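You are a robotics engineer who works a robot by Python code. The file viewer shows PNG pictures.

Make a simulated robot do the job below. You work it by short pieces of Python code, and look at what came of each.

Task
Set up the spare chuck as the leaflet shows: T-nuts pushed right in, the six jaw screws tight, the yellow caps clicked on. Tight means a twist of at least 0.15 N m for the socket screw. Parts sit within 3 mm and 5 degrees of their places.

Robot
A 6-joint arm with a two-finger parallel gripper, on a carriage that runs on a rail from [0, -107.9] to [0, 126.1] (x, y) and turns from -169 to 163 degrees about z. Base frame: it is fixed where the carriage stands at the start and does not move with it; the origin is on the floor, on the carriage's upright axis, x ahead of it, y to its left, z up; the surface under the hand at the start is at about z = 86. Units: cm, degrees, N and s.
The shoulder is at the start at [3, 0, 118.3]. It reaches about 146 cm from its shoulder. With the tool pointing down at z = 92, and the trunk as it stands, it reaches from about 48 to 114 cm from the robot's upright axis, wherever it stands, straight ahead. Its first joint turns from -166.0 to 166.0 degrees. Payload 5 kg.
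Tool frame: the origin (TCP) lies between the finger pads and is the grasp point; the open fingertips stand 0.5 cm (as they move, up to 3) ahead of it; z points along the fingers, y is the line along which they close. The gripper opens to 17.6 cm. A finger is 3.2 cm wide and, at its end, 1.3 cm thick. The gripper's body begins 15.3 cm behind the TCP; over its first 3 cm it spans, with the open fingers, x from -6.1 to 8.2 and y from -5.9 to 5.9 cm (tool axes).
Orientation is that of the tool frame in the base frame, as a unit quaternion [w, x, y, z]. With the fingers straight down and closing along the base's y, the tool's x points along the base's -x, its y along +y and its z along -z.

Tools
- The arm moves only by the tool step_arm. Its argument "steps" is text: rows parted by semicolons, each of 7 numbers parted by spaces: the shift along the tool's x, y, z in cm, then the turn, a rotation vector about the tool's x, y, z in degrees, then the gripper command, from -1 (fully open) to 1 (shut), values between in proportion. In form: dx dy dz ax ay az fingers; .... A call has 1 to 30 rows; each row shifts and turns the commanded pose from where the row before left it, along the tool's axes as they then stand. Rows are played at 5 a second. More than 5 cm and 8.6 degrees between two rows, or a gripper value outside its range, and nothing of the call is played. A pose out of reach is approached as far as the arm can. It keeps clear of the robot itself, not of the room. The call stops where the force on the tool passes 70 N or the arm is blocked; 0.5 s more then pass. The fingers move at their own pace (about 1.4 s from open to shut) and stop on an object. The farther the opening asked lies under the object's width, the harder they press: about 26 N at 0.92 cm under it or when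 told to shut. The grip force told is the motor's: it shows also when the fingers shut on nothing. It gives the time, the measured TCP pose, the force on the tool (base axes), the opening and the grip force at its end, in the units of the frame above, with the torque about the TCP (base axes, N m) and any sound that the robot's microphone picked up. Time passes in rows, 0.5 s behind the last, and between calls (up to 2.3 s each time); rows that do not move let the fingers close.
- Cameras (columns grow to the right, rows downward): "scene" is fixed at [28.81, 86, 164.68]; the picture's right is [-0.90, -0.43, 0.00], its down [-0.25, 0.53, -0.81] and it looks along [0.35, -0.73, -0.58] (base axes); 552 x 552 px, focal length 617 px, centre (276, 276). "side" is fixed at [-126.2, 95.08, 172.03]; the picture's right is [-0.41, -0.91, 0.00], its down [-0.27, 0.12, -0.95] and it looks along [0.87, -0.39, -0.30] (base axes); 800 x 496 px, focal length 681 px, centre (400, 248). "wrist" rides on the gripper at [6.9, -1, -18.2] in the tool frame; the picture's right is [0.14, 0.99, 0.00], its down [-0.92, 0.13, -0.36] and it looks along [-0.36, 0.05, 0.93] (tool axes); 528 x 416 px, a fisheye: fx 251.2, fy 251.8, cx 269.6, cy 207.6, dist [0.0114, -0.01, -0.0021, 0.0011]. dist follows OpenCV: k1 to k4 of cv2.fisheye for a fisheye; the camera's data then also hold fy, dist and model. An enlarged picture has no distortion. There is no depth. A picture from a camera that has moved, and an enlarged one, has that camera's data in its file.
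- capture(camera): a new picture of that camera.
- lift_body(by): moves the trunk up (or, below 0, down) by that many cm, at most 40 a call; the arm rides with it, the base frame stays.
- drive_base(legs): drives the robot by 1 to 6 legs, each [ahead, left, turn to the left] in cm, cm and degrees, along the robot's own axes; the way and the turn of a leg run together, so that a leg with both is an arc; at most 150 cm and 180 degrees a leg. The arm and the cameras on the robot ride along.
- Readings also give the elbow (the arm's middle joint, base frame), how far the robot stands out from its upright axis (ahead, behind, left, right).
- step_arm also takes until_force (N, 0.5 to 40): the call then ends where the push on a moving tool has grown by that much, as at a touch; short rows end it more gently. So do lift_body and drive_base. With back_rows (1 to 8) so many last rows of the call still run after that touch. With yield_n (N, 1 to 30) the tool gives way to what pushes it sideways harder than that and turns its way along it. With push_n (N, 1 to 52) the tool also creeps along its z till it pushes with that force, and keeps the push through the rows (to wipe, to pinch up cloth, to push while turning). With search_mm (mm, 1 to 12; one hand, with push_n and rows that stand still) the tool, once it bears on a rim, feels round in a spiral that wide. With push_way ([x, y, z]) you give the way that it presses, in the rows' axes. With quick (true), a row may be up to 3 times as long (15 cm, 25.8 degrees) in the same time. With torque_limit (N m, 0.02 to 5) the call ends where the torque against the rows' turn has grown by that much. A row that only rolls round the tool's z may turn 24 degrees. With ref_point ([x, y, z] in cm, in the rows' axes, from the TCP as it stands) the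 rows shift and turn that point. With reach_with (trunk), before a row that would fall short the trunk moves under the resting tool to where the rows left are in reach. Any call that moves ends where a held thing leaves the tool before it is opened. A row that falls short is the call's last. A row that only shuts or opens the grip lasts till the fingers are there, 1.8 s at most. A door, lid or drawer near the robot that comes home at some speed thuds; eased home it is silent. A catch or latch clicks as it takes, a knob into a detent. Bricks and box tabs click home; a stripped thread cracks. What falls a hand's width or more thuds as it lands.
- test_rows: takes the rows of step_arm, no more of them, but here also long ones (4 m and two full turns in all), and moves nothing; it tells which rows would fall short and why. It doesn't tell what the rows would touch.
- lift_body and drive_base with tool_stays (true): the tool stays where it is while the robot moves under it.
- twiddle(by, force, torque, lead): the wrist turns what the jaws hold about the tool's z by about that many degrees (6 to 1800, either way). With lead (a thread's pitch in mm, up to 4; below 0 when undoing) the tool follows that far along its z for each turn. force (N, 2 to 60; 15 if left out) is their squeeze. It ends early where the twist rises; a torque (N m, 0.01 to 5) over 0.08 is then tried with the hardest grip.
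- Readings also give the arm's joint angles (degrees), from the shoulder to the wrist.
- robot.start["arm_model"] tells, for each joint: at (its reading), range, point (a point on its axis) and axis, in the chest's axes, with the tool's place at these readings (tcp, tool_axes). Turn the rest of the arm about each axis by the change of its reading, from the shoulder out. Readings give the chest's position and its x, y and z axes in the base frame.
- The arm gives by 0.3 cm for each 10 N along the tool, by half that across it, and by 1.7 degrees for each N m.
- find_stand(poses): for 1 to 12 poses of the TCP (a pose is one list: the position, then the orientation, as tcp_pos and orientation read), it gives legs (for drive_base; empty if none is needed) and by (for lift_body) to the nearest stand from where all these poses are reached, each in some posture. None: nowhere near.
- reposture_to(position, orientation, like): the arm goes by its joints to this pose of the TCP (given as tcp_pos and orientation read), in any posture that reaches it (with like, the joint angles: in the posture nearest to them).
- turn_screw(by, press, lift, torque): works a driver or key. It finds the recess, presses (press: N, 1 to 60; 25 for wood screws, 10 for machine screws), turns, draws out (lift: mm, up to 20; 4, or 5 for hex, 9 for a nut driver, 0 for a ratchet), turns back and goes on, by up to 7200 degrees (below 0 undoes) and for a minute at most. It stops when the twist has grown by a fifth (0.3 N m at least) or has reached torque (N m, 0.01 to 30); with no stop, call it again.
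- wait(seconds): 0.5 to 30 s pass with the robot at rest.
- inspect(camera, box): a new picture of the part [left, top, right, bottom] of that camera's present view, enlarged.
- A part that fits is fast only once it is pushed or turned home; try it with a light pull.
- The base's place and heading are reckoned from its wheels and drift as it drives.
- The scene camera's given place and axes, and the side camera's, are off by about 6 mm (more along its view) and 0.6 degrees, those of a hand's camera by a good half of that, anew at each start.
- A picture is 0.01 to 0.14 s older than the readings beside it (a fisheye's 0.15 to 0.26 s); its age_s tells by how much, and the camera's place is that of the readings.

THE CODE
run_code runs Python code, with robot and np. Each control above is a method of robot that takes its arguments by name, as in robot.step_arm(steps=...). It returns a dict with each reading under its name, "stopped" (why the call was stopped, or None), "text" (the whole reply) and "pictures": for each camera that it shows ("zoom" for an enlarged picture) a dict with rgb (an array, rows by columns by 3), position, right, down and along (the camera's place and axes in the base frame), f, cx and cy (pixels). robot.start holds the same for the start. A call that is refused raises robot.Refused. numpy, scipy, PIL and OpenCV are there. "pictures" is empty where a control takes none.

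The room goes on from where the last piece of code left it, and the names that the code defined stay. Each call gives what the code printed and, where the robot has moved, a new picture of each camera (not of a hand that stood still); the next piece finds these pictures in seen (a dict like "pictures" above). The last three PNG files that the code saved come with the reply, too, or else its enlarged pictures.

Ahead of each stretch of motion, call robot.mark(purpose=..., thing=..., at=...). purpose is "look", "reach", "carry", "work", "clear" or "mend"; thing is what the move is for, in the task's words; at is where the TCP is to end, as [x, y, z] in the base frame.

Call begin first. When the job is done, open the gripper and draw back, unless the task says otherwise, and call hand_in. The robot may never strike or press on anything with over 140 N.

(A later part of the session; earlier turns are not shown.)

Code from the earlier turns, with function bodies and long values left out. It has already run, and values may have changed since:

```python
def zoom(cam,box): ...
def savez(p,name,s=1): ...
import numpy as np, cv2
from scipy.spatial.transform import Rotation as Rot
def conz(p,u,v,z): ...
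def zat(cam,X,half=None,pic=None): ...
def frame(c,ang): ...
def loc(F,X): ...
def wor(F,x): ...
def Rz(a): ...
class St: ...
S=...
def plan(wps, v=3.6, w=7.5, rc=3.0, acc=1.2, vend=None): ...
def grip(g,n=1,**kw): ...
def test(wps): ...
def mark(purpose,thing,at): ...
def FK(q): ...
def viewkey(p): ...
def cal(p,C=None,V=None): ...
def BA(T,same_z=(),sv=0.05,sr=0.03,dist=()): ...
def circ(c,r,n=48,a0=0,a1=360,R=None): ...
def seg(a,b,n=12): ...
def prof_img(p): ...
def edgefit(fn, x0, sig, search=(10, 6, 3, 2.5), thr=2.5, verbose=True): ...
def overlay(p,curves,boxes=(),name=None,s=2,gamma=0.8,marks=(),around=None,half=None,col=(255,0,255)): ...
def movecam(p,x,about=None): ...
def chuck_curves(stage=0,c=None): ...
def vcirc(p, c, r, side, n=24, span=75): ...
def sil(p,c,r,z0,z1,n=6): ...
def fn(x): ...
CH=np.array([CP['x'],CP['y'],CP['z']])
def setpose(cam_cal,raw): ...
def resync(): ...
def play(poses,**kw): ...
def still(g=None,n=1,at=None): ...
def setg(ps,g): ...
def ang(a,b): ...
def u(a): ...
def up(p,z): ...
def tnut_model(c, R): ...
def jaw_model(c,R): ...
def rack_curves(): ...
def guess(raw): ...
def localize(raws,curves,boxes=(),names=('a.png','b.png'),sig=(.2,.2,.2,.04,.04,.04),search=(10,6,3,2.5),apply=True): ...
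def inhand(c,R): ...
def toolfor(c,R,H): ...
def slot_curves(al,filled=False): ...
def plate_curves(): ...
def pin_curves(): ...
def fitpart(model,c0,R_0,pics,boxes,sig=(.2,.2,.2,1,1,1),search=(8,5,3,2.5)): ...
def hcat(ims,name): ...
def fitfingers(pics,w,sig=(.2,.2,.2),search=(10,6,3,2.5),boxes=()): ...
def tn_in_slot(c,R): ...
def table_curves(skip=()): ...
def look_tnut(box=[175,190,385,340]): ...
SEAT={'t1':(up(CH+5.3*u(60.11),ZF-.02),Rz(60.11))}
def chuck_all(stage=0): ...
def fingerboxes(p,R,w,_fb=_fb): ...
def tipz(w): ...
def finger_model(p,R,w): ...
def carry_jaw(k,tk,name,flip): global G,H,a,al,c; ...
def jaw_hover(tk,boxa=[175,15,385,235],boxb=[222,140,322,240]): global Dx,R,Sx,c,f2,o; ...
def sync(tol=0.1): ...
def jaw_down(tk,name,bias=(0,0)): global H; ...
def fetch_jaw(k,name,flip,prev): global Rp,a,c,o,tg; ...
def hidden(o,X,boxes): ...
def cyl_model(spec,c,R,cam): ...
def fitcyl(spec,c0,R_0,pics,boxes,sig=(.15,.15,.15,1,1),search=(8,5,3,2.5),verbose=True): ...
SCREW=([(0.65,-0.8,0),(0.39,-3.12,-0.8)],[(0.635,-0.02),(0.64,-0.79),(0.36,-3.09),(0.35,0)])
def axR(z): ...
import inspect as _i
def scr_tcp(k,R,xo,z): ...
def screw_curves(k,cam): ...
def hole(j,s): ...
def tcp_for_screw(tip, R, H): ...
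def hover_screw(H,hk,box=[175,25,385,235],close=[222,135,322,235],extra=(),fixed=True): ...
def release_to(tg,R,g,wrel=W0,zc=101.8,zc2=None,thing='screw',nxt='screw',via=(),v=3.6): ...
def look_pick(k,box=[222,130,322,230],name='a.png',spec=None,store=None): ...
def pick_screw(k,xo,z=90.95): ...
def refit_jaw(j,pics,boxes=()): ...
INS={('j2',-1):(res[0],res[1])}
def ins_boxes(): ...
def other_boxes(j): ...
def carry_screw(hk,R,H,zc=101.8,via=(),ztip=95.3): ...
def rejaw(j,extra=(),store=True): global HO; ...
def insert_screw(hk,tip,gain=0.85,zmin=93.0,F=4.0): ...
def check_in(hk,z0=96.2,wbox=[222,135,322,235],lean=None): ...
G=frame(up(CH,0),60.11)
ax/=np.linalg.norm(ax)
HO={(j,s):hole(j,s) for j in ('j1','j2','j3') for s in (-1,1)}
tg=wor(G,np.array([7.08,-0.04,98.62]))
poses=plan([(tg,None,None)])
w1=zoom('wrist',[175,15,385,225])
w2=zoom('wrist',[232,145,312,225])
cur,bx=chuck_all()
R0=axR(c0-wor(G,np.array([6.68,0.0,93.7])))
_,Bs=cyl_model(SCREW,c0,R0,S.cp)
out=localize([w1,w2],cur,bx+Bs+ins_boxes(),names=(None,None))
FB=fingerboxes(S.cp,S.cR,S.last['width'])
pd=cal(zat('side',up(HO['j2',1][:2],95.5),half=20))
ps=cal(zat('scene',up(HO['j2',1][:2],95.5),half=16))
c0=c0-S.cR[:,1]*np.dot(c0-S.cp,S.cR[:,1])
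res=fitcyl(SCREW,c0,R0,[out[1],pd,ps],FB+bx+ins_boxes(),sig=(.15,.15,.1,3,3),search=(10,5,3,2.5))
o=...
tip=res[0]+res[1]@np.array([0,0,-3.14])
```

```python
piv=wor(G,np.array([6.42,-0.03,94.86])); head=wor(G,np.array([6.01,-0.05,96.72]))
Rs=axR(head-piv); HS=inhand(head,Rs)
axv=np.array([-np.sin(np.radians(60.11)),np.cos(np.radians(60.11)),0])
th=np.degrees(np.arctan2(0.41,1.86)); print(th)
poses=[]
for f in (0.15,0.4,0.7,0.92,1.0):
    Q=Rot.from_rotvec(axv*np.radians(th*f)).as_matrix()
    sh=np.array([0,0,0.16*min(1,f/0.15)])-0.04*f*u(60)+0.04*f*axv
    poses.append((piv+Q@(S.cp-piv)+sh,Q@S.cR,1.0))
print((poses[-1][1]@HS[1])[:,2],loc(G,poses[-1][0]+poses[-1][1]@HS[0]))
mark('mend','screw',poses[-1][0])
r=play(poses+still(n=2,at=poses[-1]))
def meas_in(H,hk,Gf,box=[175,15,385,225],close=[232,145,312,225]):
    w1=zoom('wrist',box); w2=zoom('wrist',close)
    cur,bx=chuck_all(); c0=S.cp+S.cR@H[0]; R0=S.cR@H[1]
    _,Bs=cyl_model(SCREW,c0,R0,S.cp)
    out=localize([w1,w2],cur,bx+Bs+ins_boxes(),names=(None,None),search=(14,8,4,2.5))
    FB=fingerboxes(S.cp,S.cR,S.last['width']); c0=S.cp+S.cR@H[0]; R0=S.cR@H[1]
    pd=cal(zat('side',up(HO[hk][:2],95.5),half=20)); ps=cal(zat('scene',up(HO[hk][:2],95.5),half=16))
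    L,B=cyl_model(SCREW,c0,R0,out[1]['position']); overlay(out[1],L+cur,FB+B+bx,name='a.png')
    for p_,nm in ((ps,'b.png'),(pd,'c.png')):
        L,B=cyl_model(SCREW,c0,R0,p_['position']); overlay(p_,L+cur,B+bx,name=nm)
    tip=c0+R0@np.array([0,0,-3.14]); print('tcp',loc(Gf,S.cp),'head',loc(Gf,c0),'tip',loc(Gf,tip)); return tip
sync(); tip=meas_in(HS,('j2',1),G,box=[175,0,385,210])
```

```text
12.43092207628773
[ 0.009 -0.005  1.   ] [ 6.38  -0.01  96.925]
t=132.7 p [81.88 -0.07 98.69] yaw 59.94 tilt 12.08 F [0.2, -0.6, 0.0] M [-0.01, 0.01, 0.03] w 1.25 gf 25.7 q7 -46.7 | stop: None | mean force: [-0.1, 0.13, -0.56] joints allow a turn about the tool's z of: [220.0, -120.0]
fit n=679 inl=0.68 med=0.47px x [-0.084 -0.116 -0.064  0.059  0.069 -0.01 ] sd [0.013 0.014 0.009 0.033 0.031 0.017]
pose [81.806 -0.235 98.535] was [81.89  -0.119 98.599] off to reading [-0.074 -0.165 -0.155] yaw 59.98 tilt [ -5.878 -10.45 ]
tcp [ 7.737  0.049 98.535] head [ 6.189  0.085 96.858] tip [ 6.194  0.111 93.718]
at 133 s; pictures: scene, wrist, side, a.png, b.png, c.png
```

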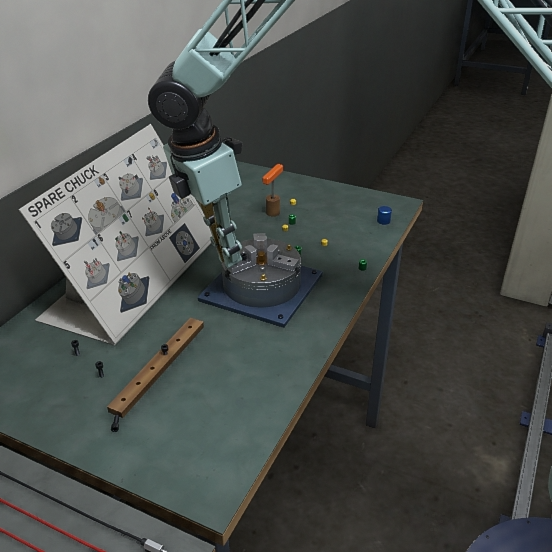

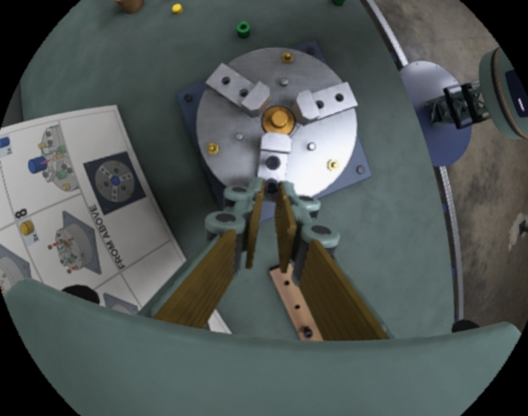

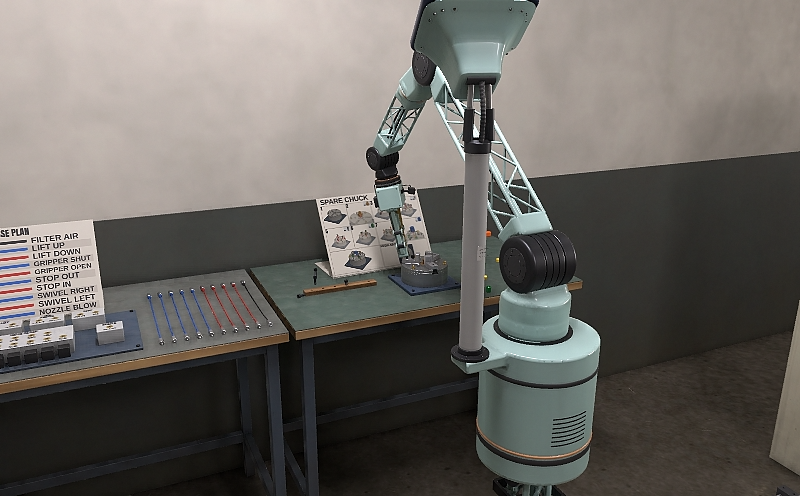

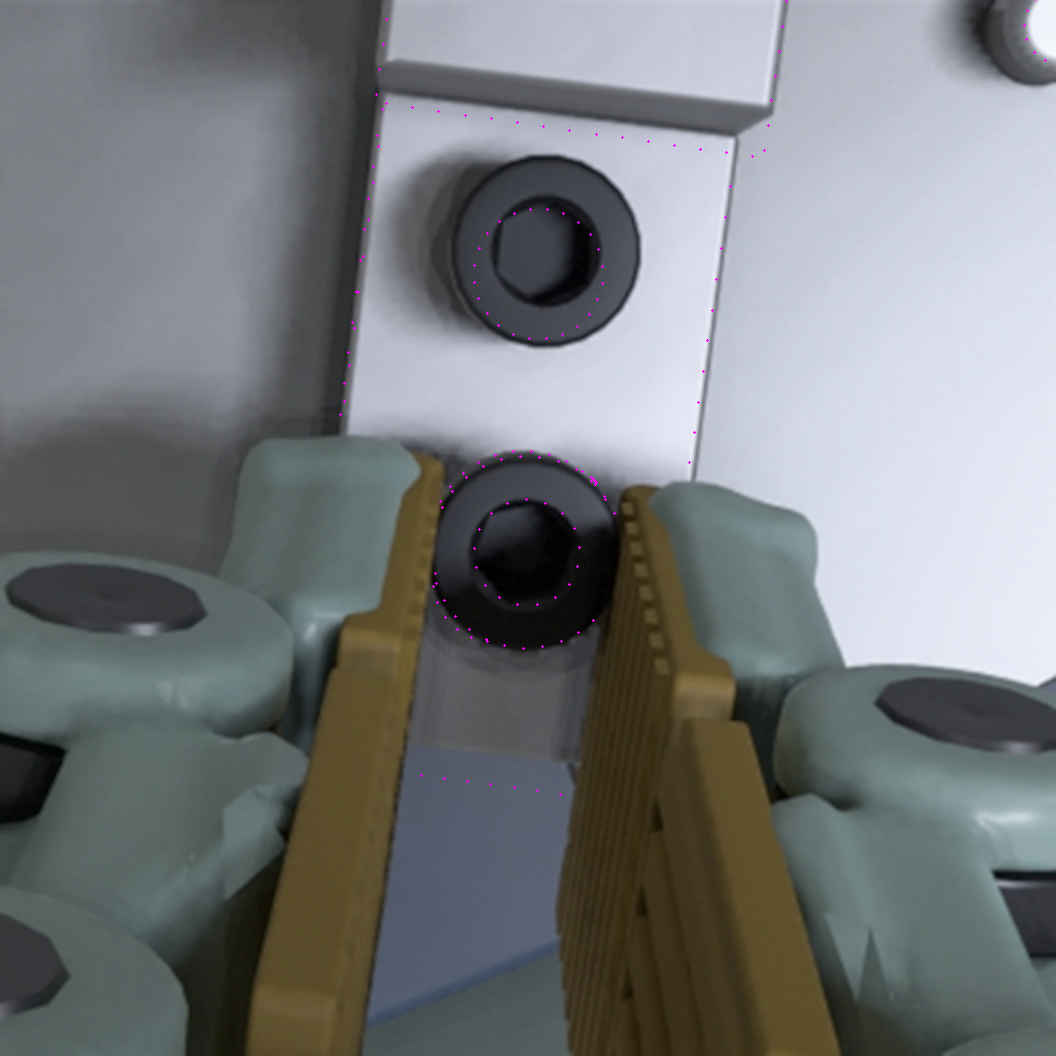

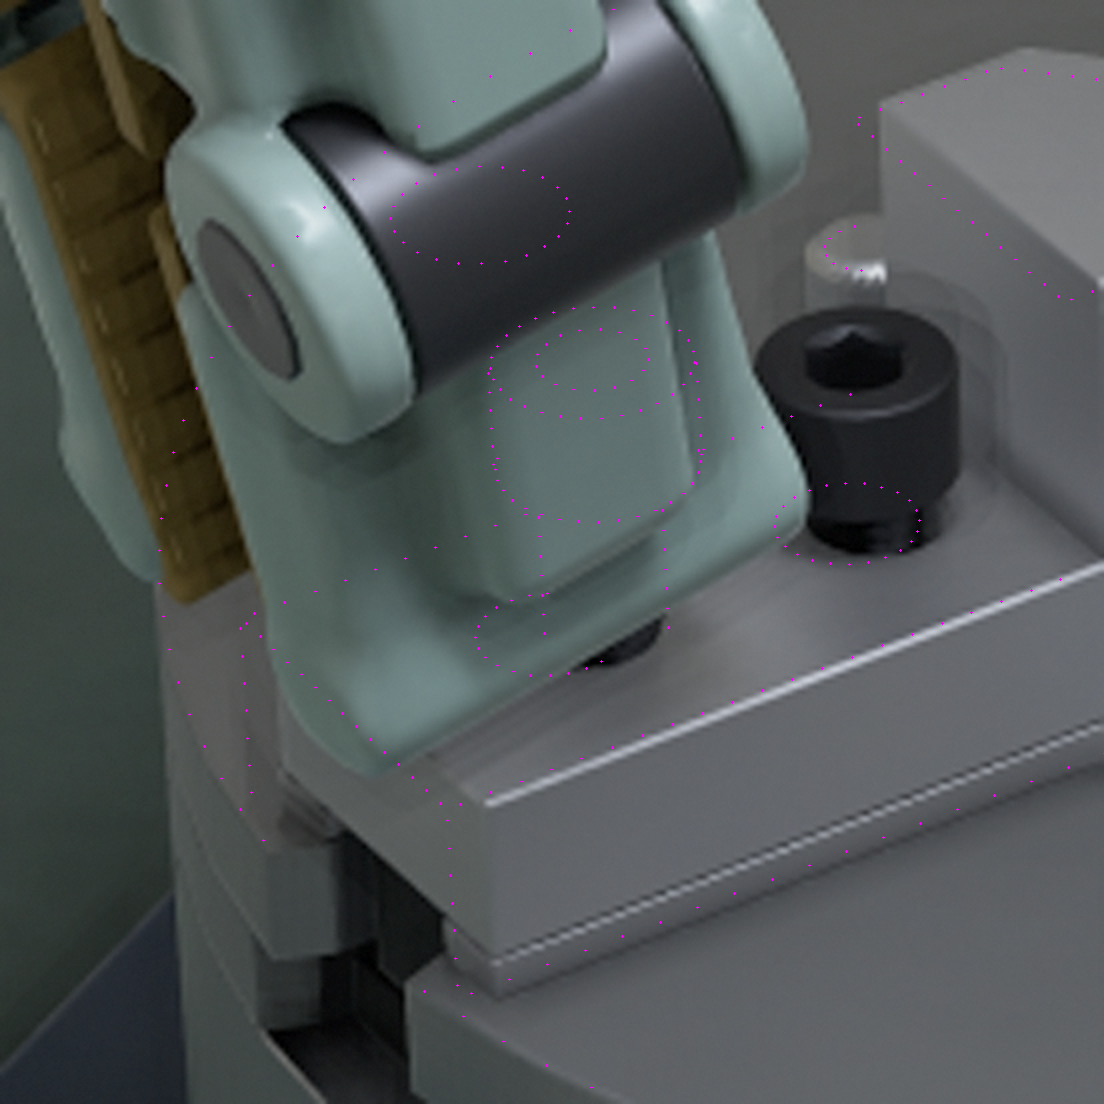

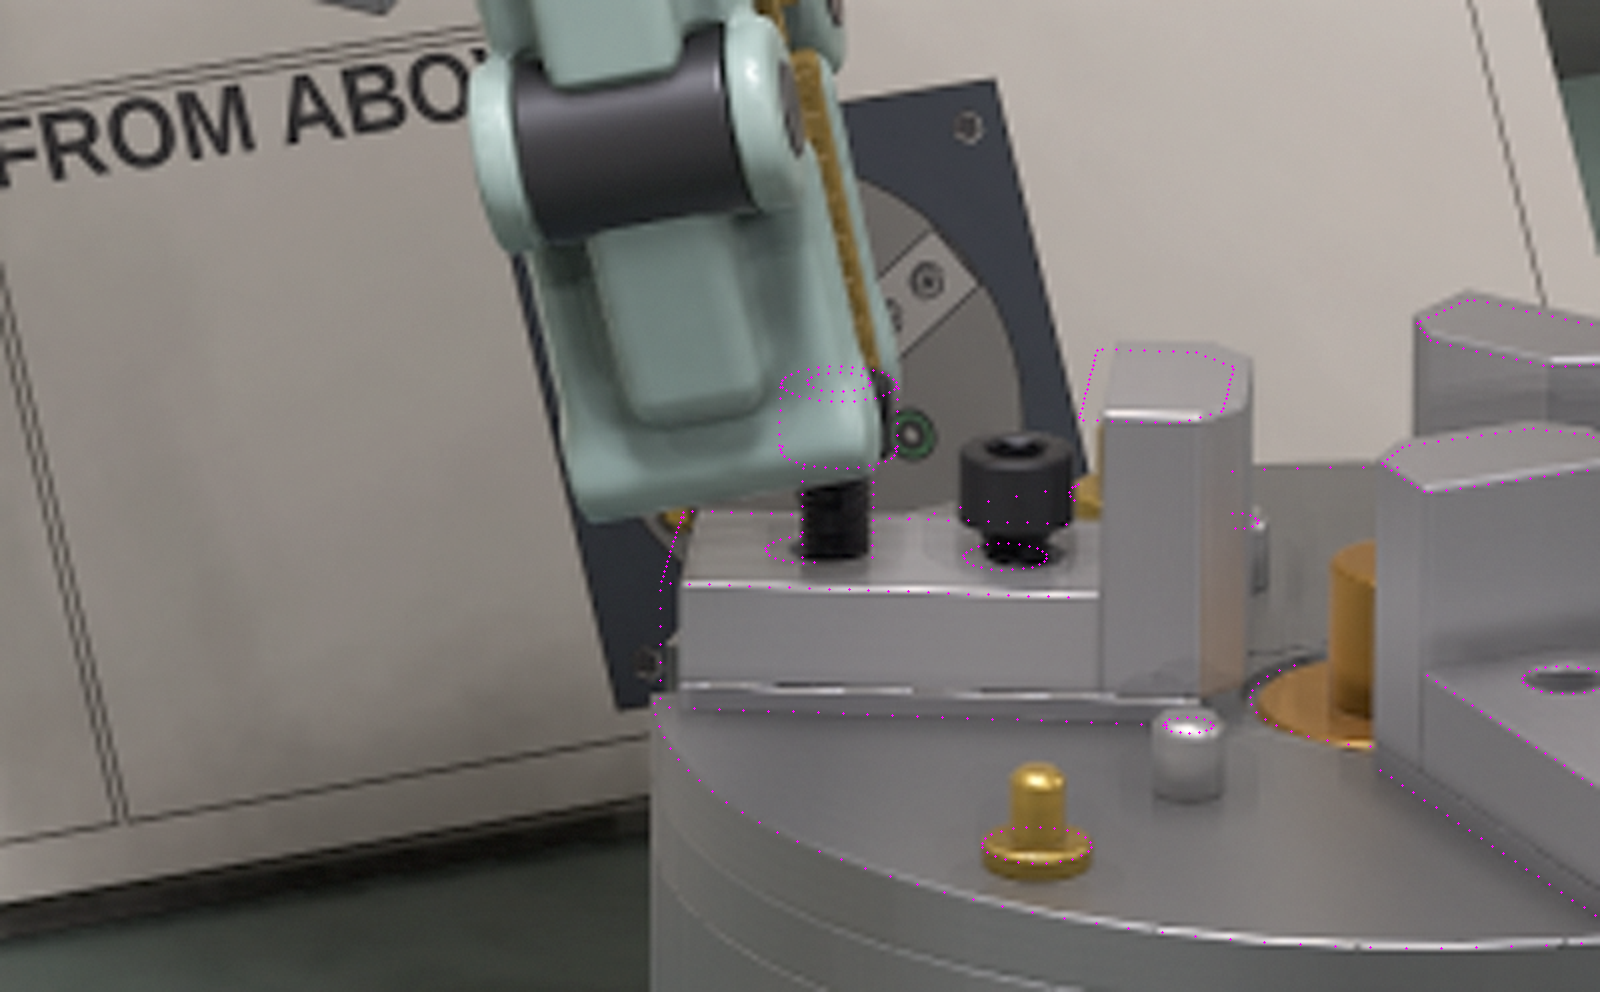

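```python
SEAT['j2']=(wor(G,np.array([5.21,0.0,93.4])),Rz(60.4)); HO={(j,s):hole(j,s) for j in ('j1','j2','j3') for s in (-1,1)}
tg=S.cp+0.17*u(60)-0.05*axv+np.array([0,0,0.03]); mark('mend','screw',tg)
r=play([(tg,S.cR,1.0)]+still(n=2,at=(tg,S.cR,1.0)))
tip=meas_in(HS,('j2',1),G,box=[175,0,385,210])
```

```text
t=133.4 p [81.91  0.27 98.64] yaw 59.94 tilt 12.08 F [0.2, -0.4, -0.4] M [-0.02, 0.02, 0.01] w 1.25 gf 25.8 q7 -46.6 | stop: None | mean force: [-0.28, -0.07, -0.18] joints allow a turn about the tool's z of: [220.0, -120.0]
fit n=701 inl=0.73 med=0.44px x [-0.09   0.045 -0.041  0.087 -0.022  0.041] sd [0.013 0.014 0.009 0.033 0.031 0.016]
pose [81.844 -0.068 98.524] was [81.934 -0.113 98.565] off to reading [-0.066 -0.338 -0.116] yaw 59.97 tilt [ -6.001 -10.471]
tcp [ 7.901  0.1   98.524] head [ 6.351  0.138 96.849] tip [ 6.351  0.169 93.709]
at 133 s; pictures: scene, wrist, side, a.png, b.png, c.png
```

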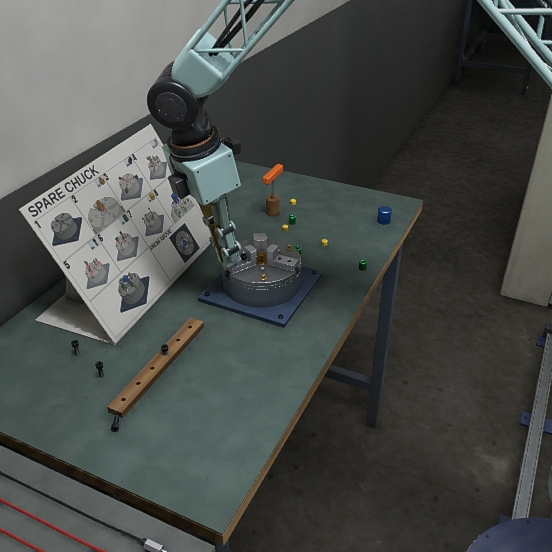

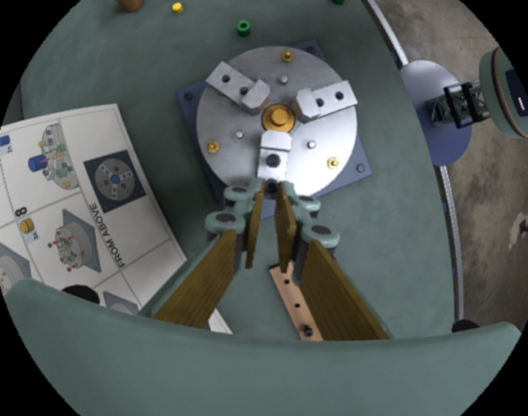

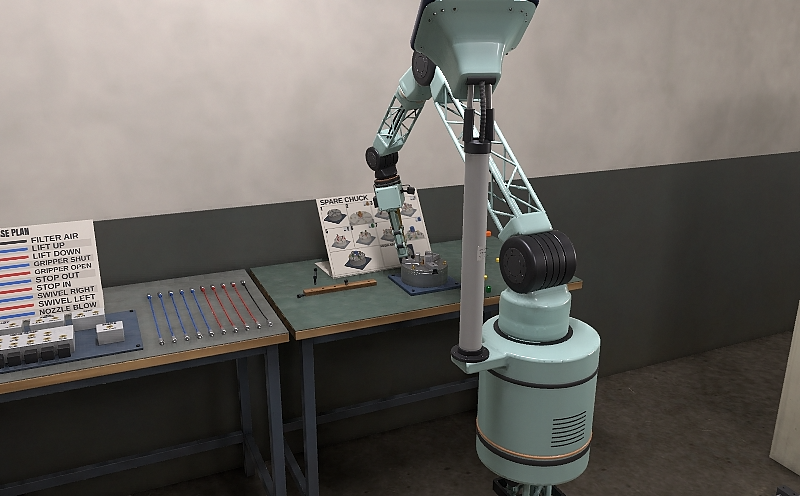

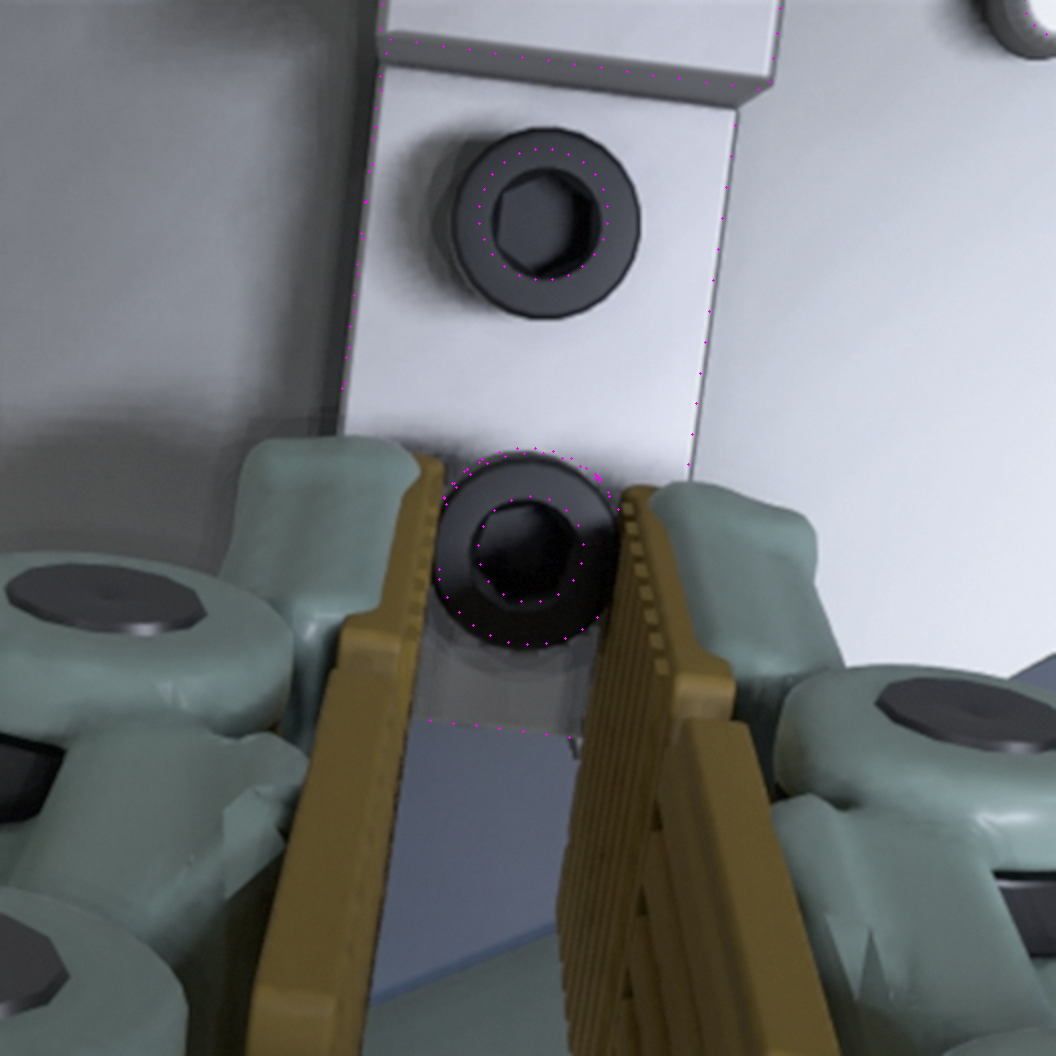

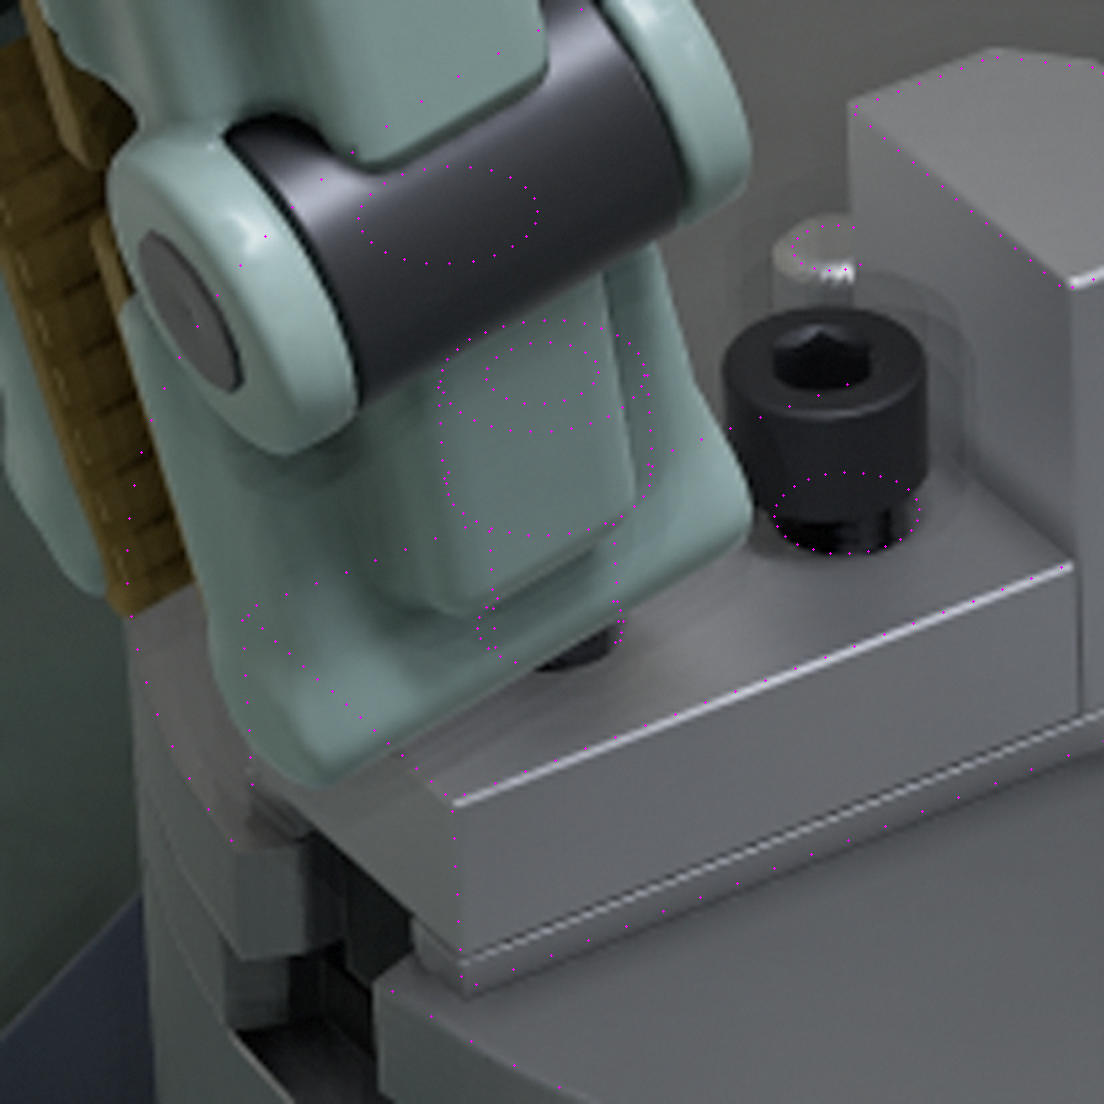

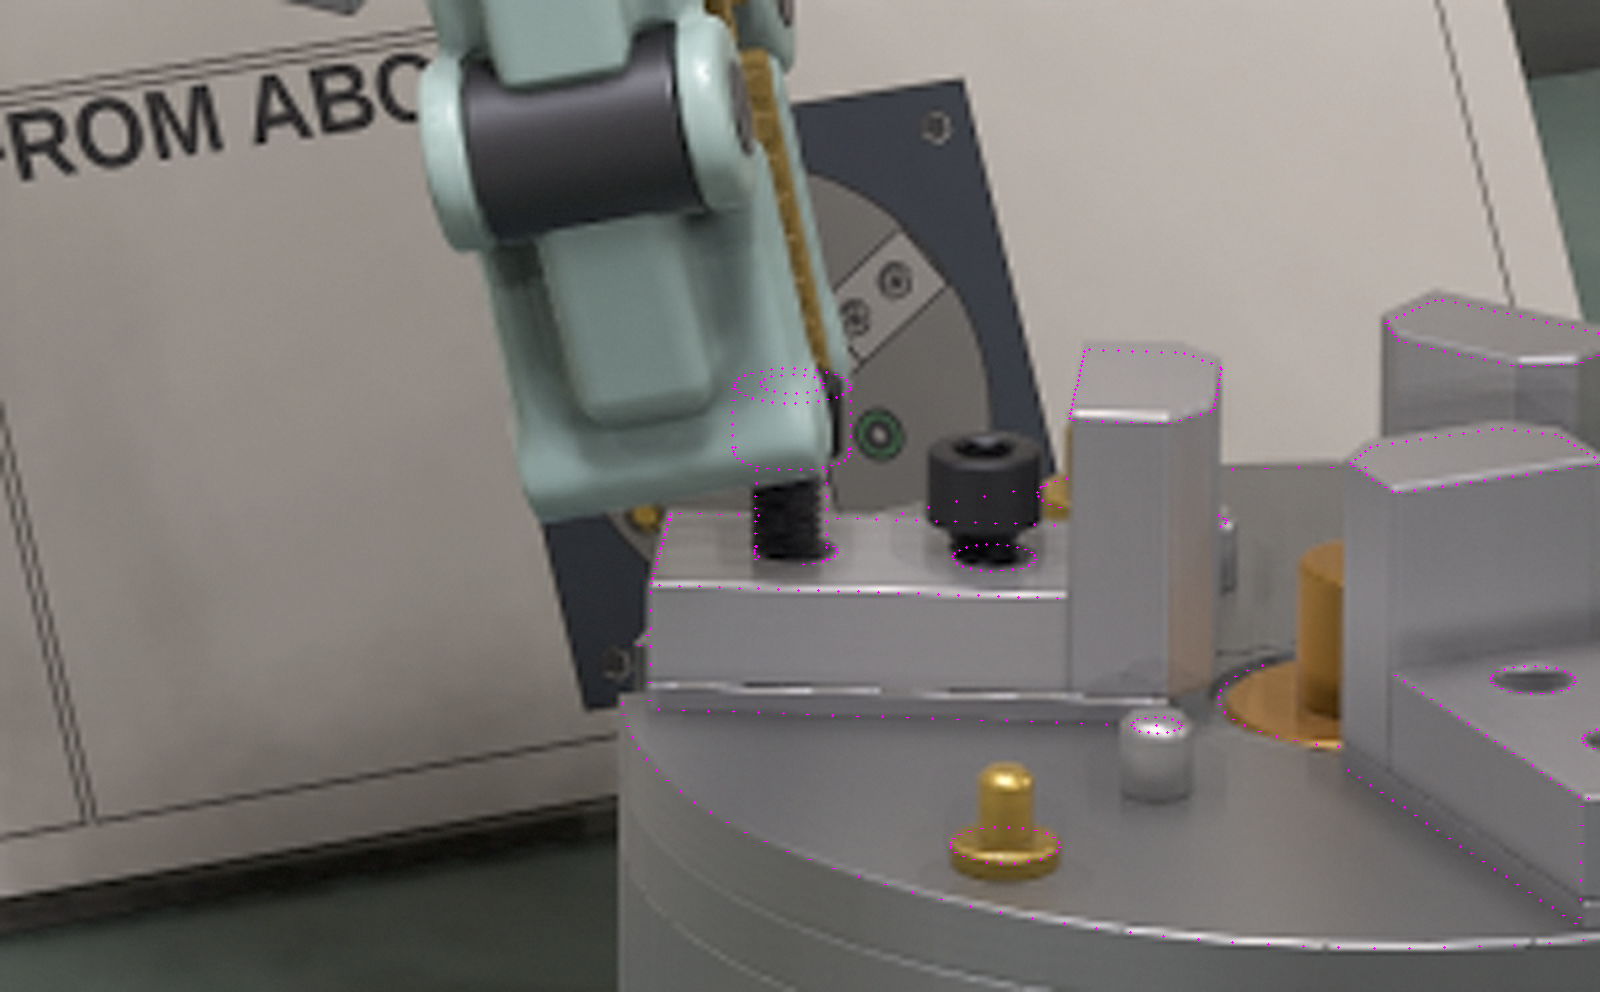

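```python
p1=S.cp+np.array([0.075,-0.085,0]); mark('mend','screw',p1-np.array([0,0,0.6]))
z_r=S.p[2]
poses=[(p1,S.cR,1.0)]*2+[(p1-np.array([0,0,d]),S.cR,1.0) for d in (0.15,0.3,0.45,0.6)]+[(p1-np.array([0,0,0.6]),S.cR,1.0)]*2
r=play(poses,until_force=4.0); sync(); print(S.p[2]-z_r)
tip=meas_in(HS,('j2',1),G,box=[175,0,385,210])
```

```text
t=135.3 p [82.1   0.06 97.88] yaw 59.94 tilt 12.08 F [-1.2, 0.1, -2.0] M [0.0, 0.09, 0.01] w 1.25 gf 25.5 q7 -46.6 | stop: None | mean force: [-1.04, -0.41, -0.53] joints allow a turn about the tool's z of: [220.0, -120.0]
-0.7600000000000051
fit n=704 inl=0.71 med=0.47px x [ 0.06  -0.036  0.046  0.073  0.025  0.064] sd [0.012 0.013 0.008 0.032 0.029 0.015]
pose [82.07  -0.126 97.876] was [82.01 -0.09 97.83] off to reading [-0.03  -0.186 -0.004] yaw 59.91 tilt [ -5.971 -10.316]
tcp [ 7.963 -0.125 97.876] head [ 6.417 -0.084 96.197] tip [ 6.426 -0.05  93.057]
at 135 s; pictures: scene, wrist, side, a.png, b.png, c.png
```

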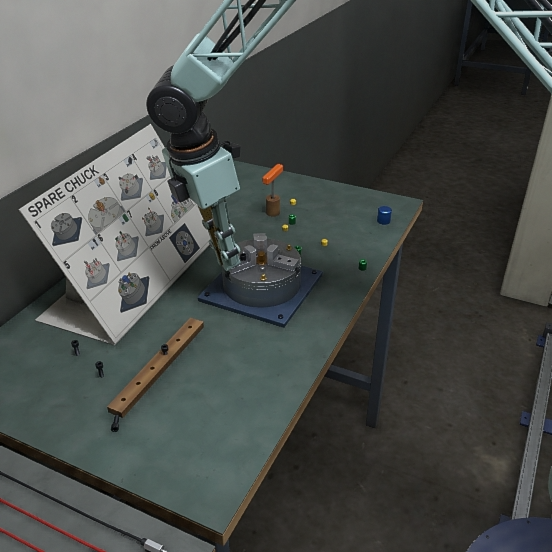

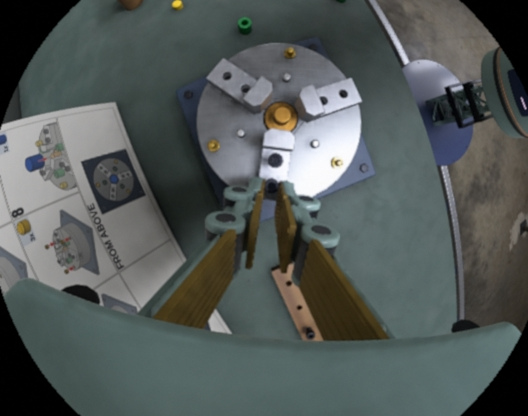

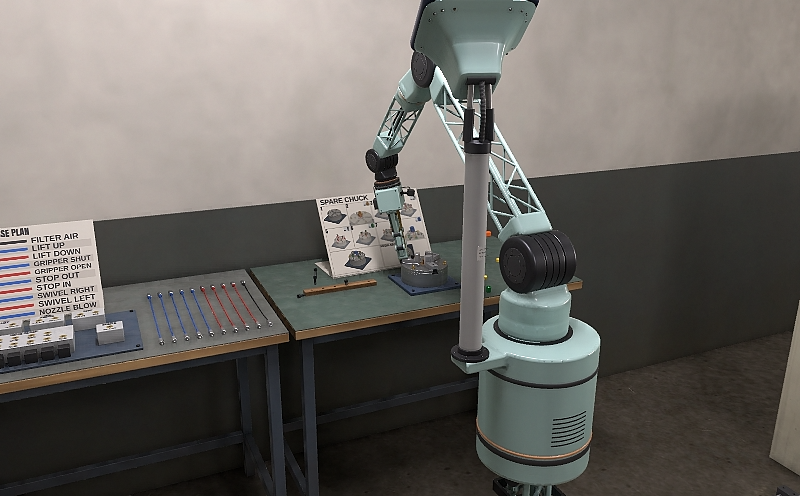

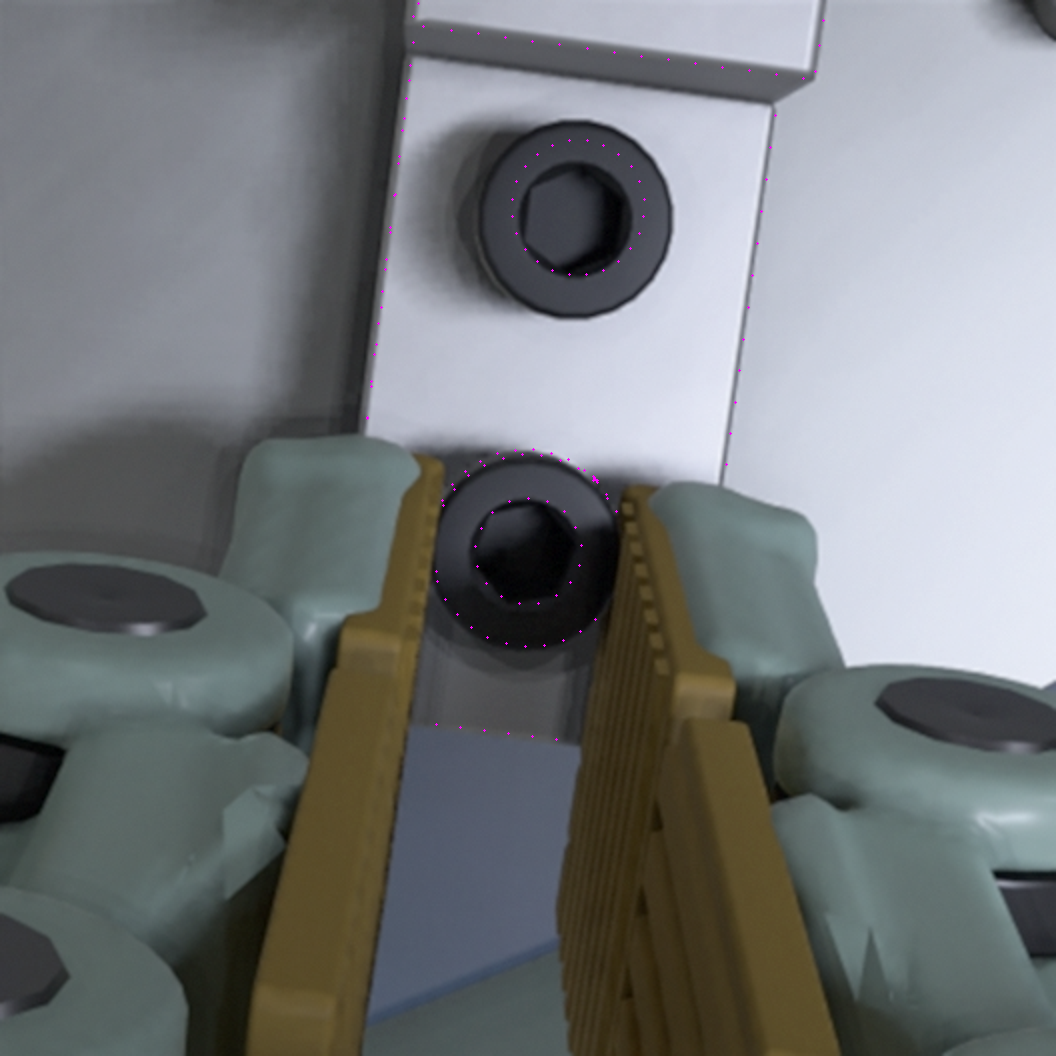

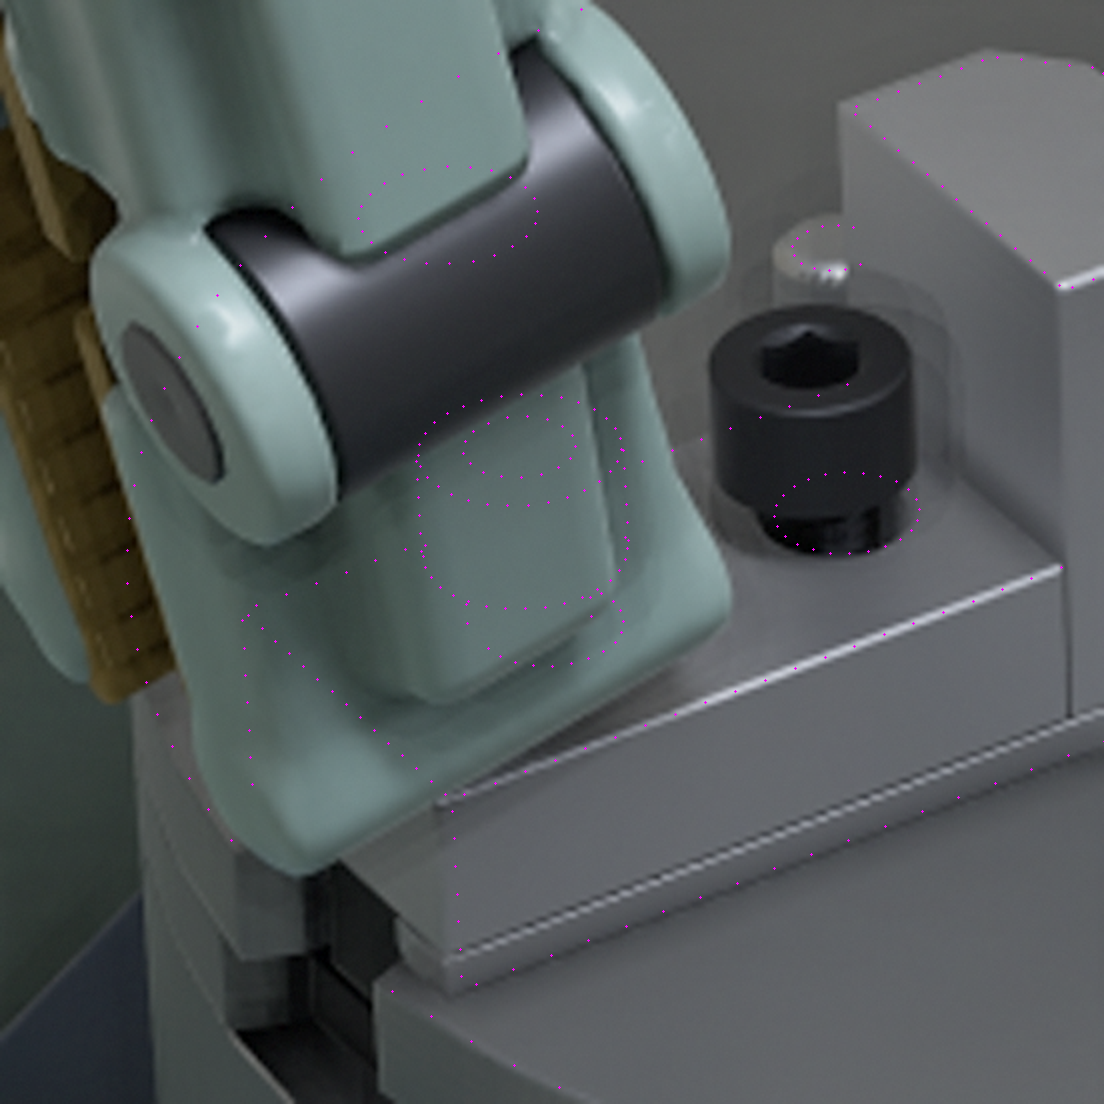

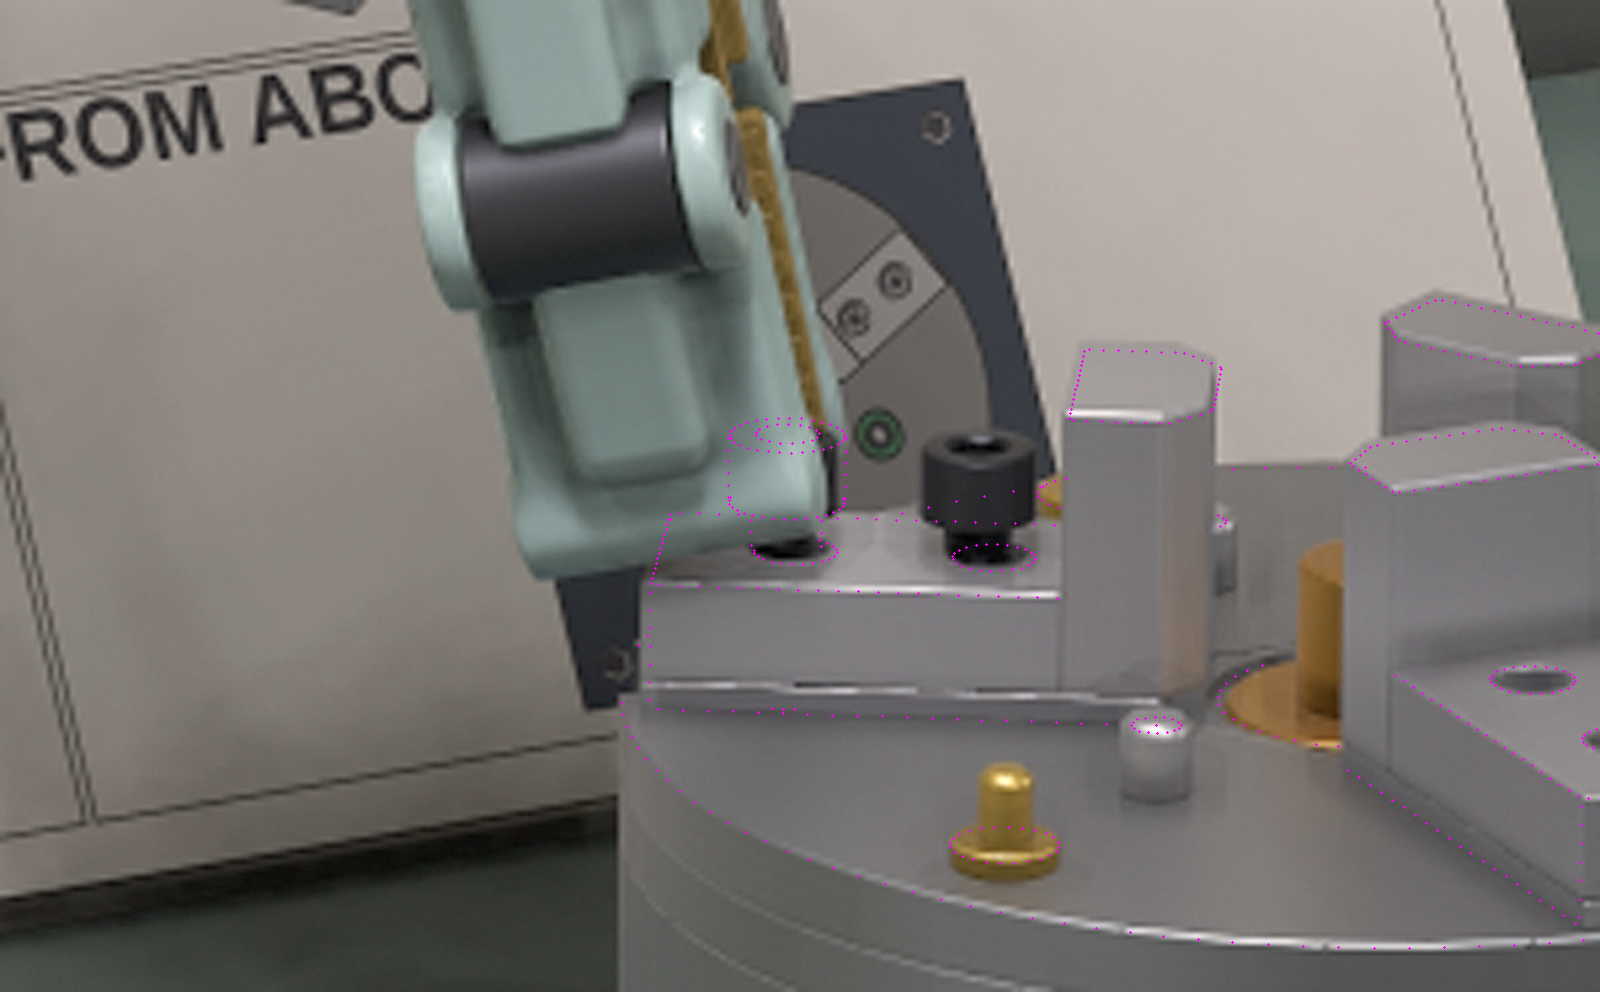

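```python
p1=S.cp-0.14*u(60)+0.03*axv; mark('work','T-nut',p1)
r=play([(p1,S.cR,1.0)]*3,until_force=5.0); sync()
pd=cal(zat('side',up(HO['j2',1][:2],95.5),half=20)); cur,bx=chuck_all(); overlay(pd,cur,bx,name='c.png')
```

```text
t=136.1 p [82.04 -0.11 97.94] yaw 60.09 tilt 11.68 F [2.2, 2.3, 0.0] M [0.13, -0.05, -0.01] w 1.25 gf 25.7 q7 -46.8 | stop: None | mean force: [0.79, 2.16, -0.15] joints allow a turn about the tool's z of: [220.0, -120.0]
at 136 s; pictures: scene, wrist, side, c.png
```

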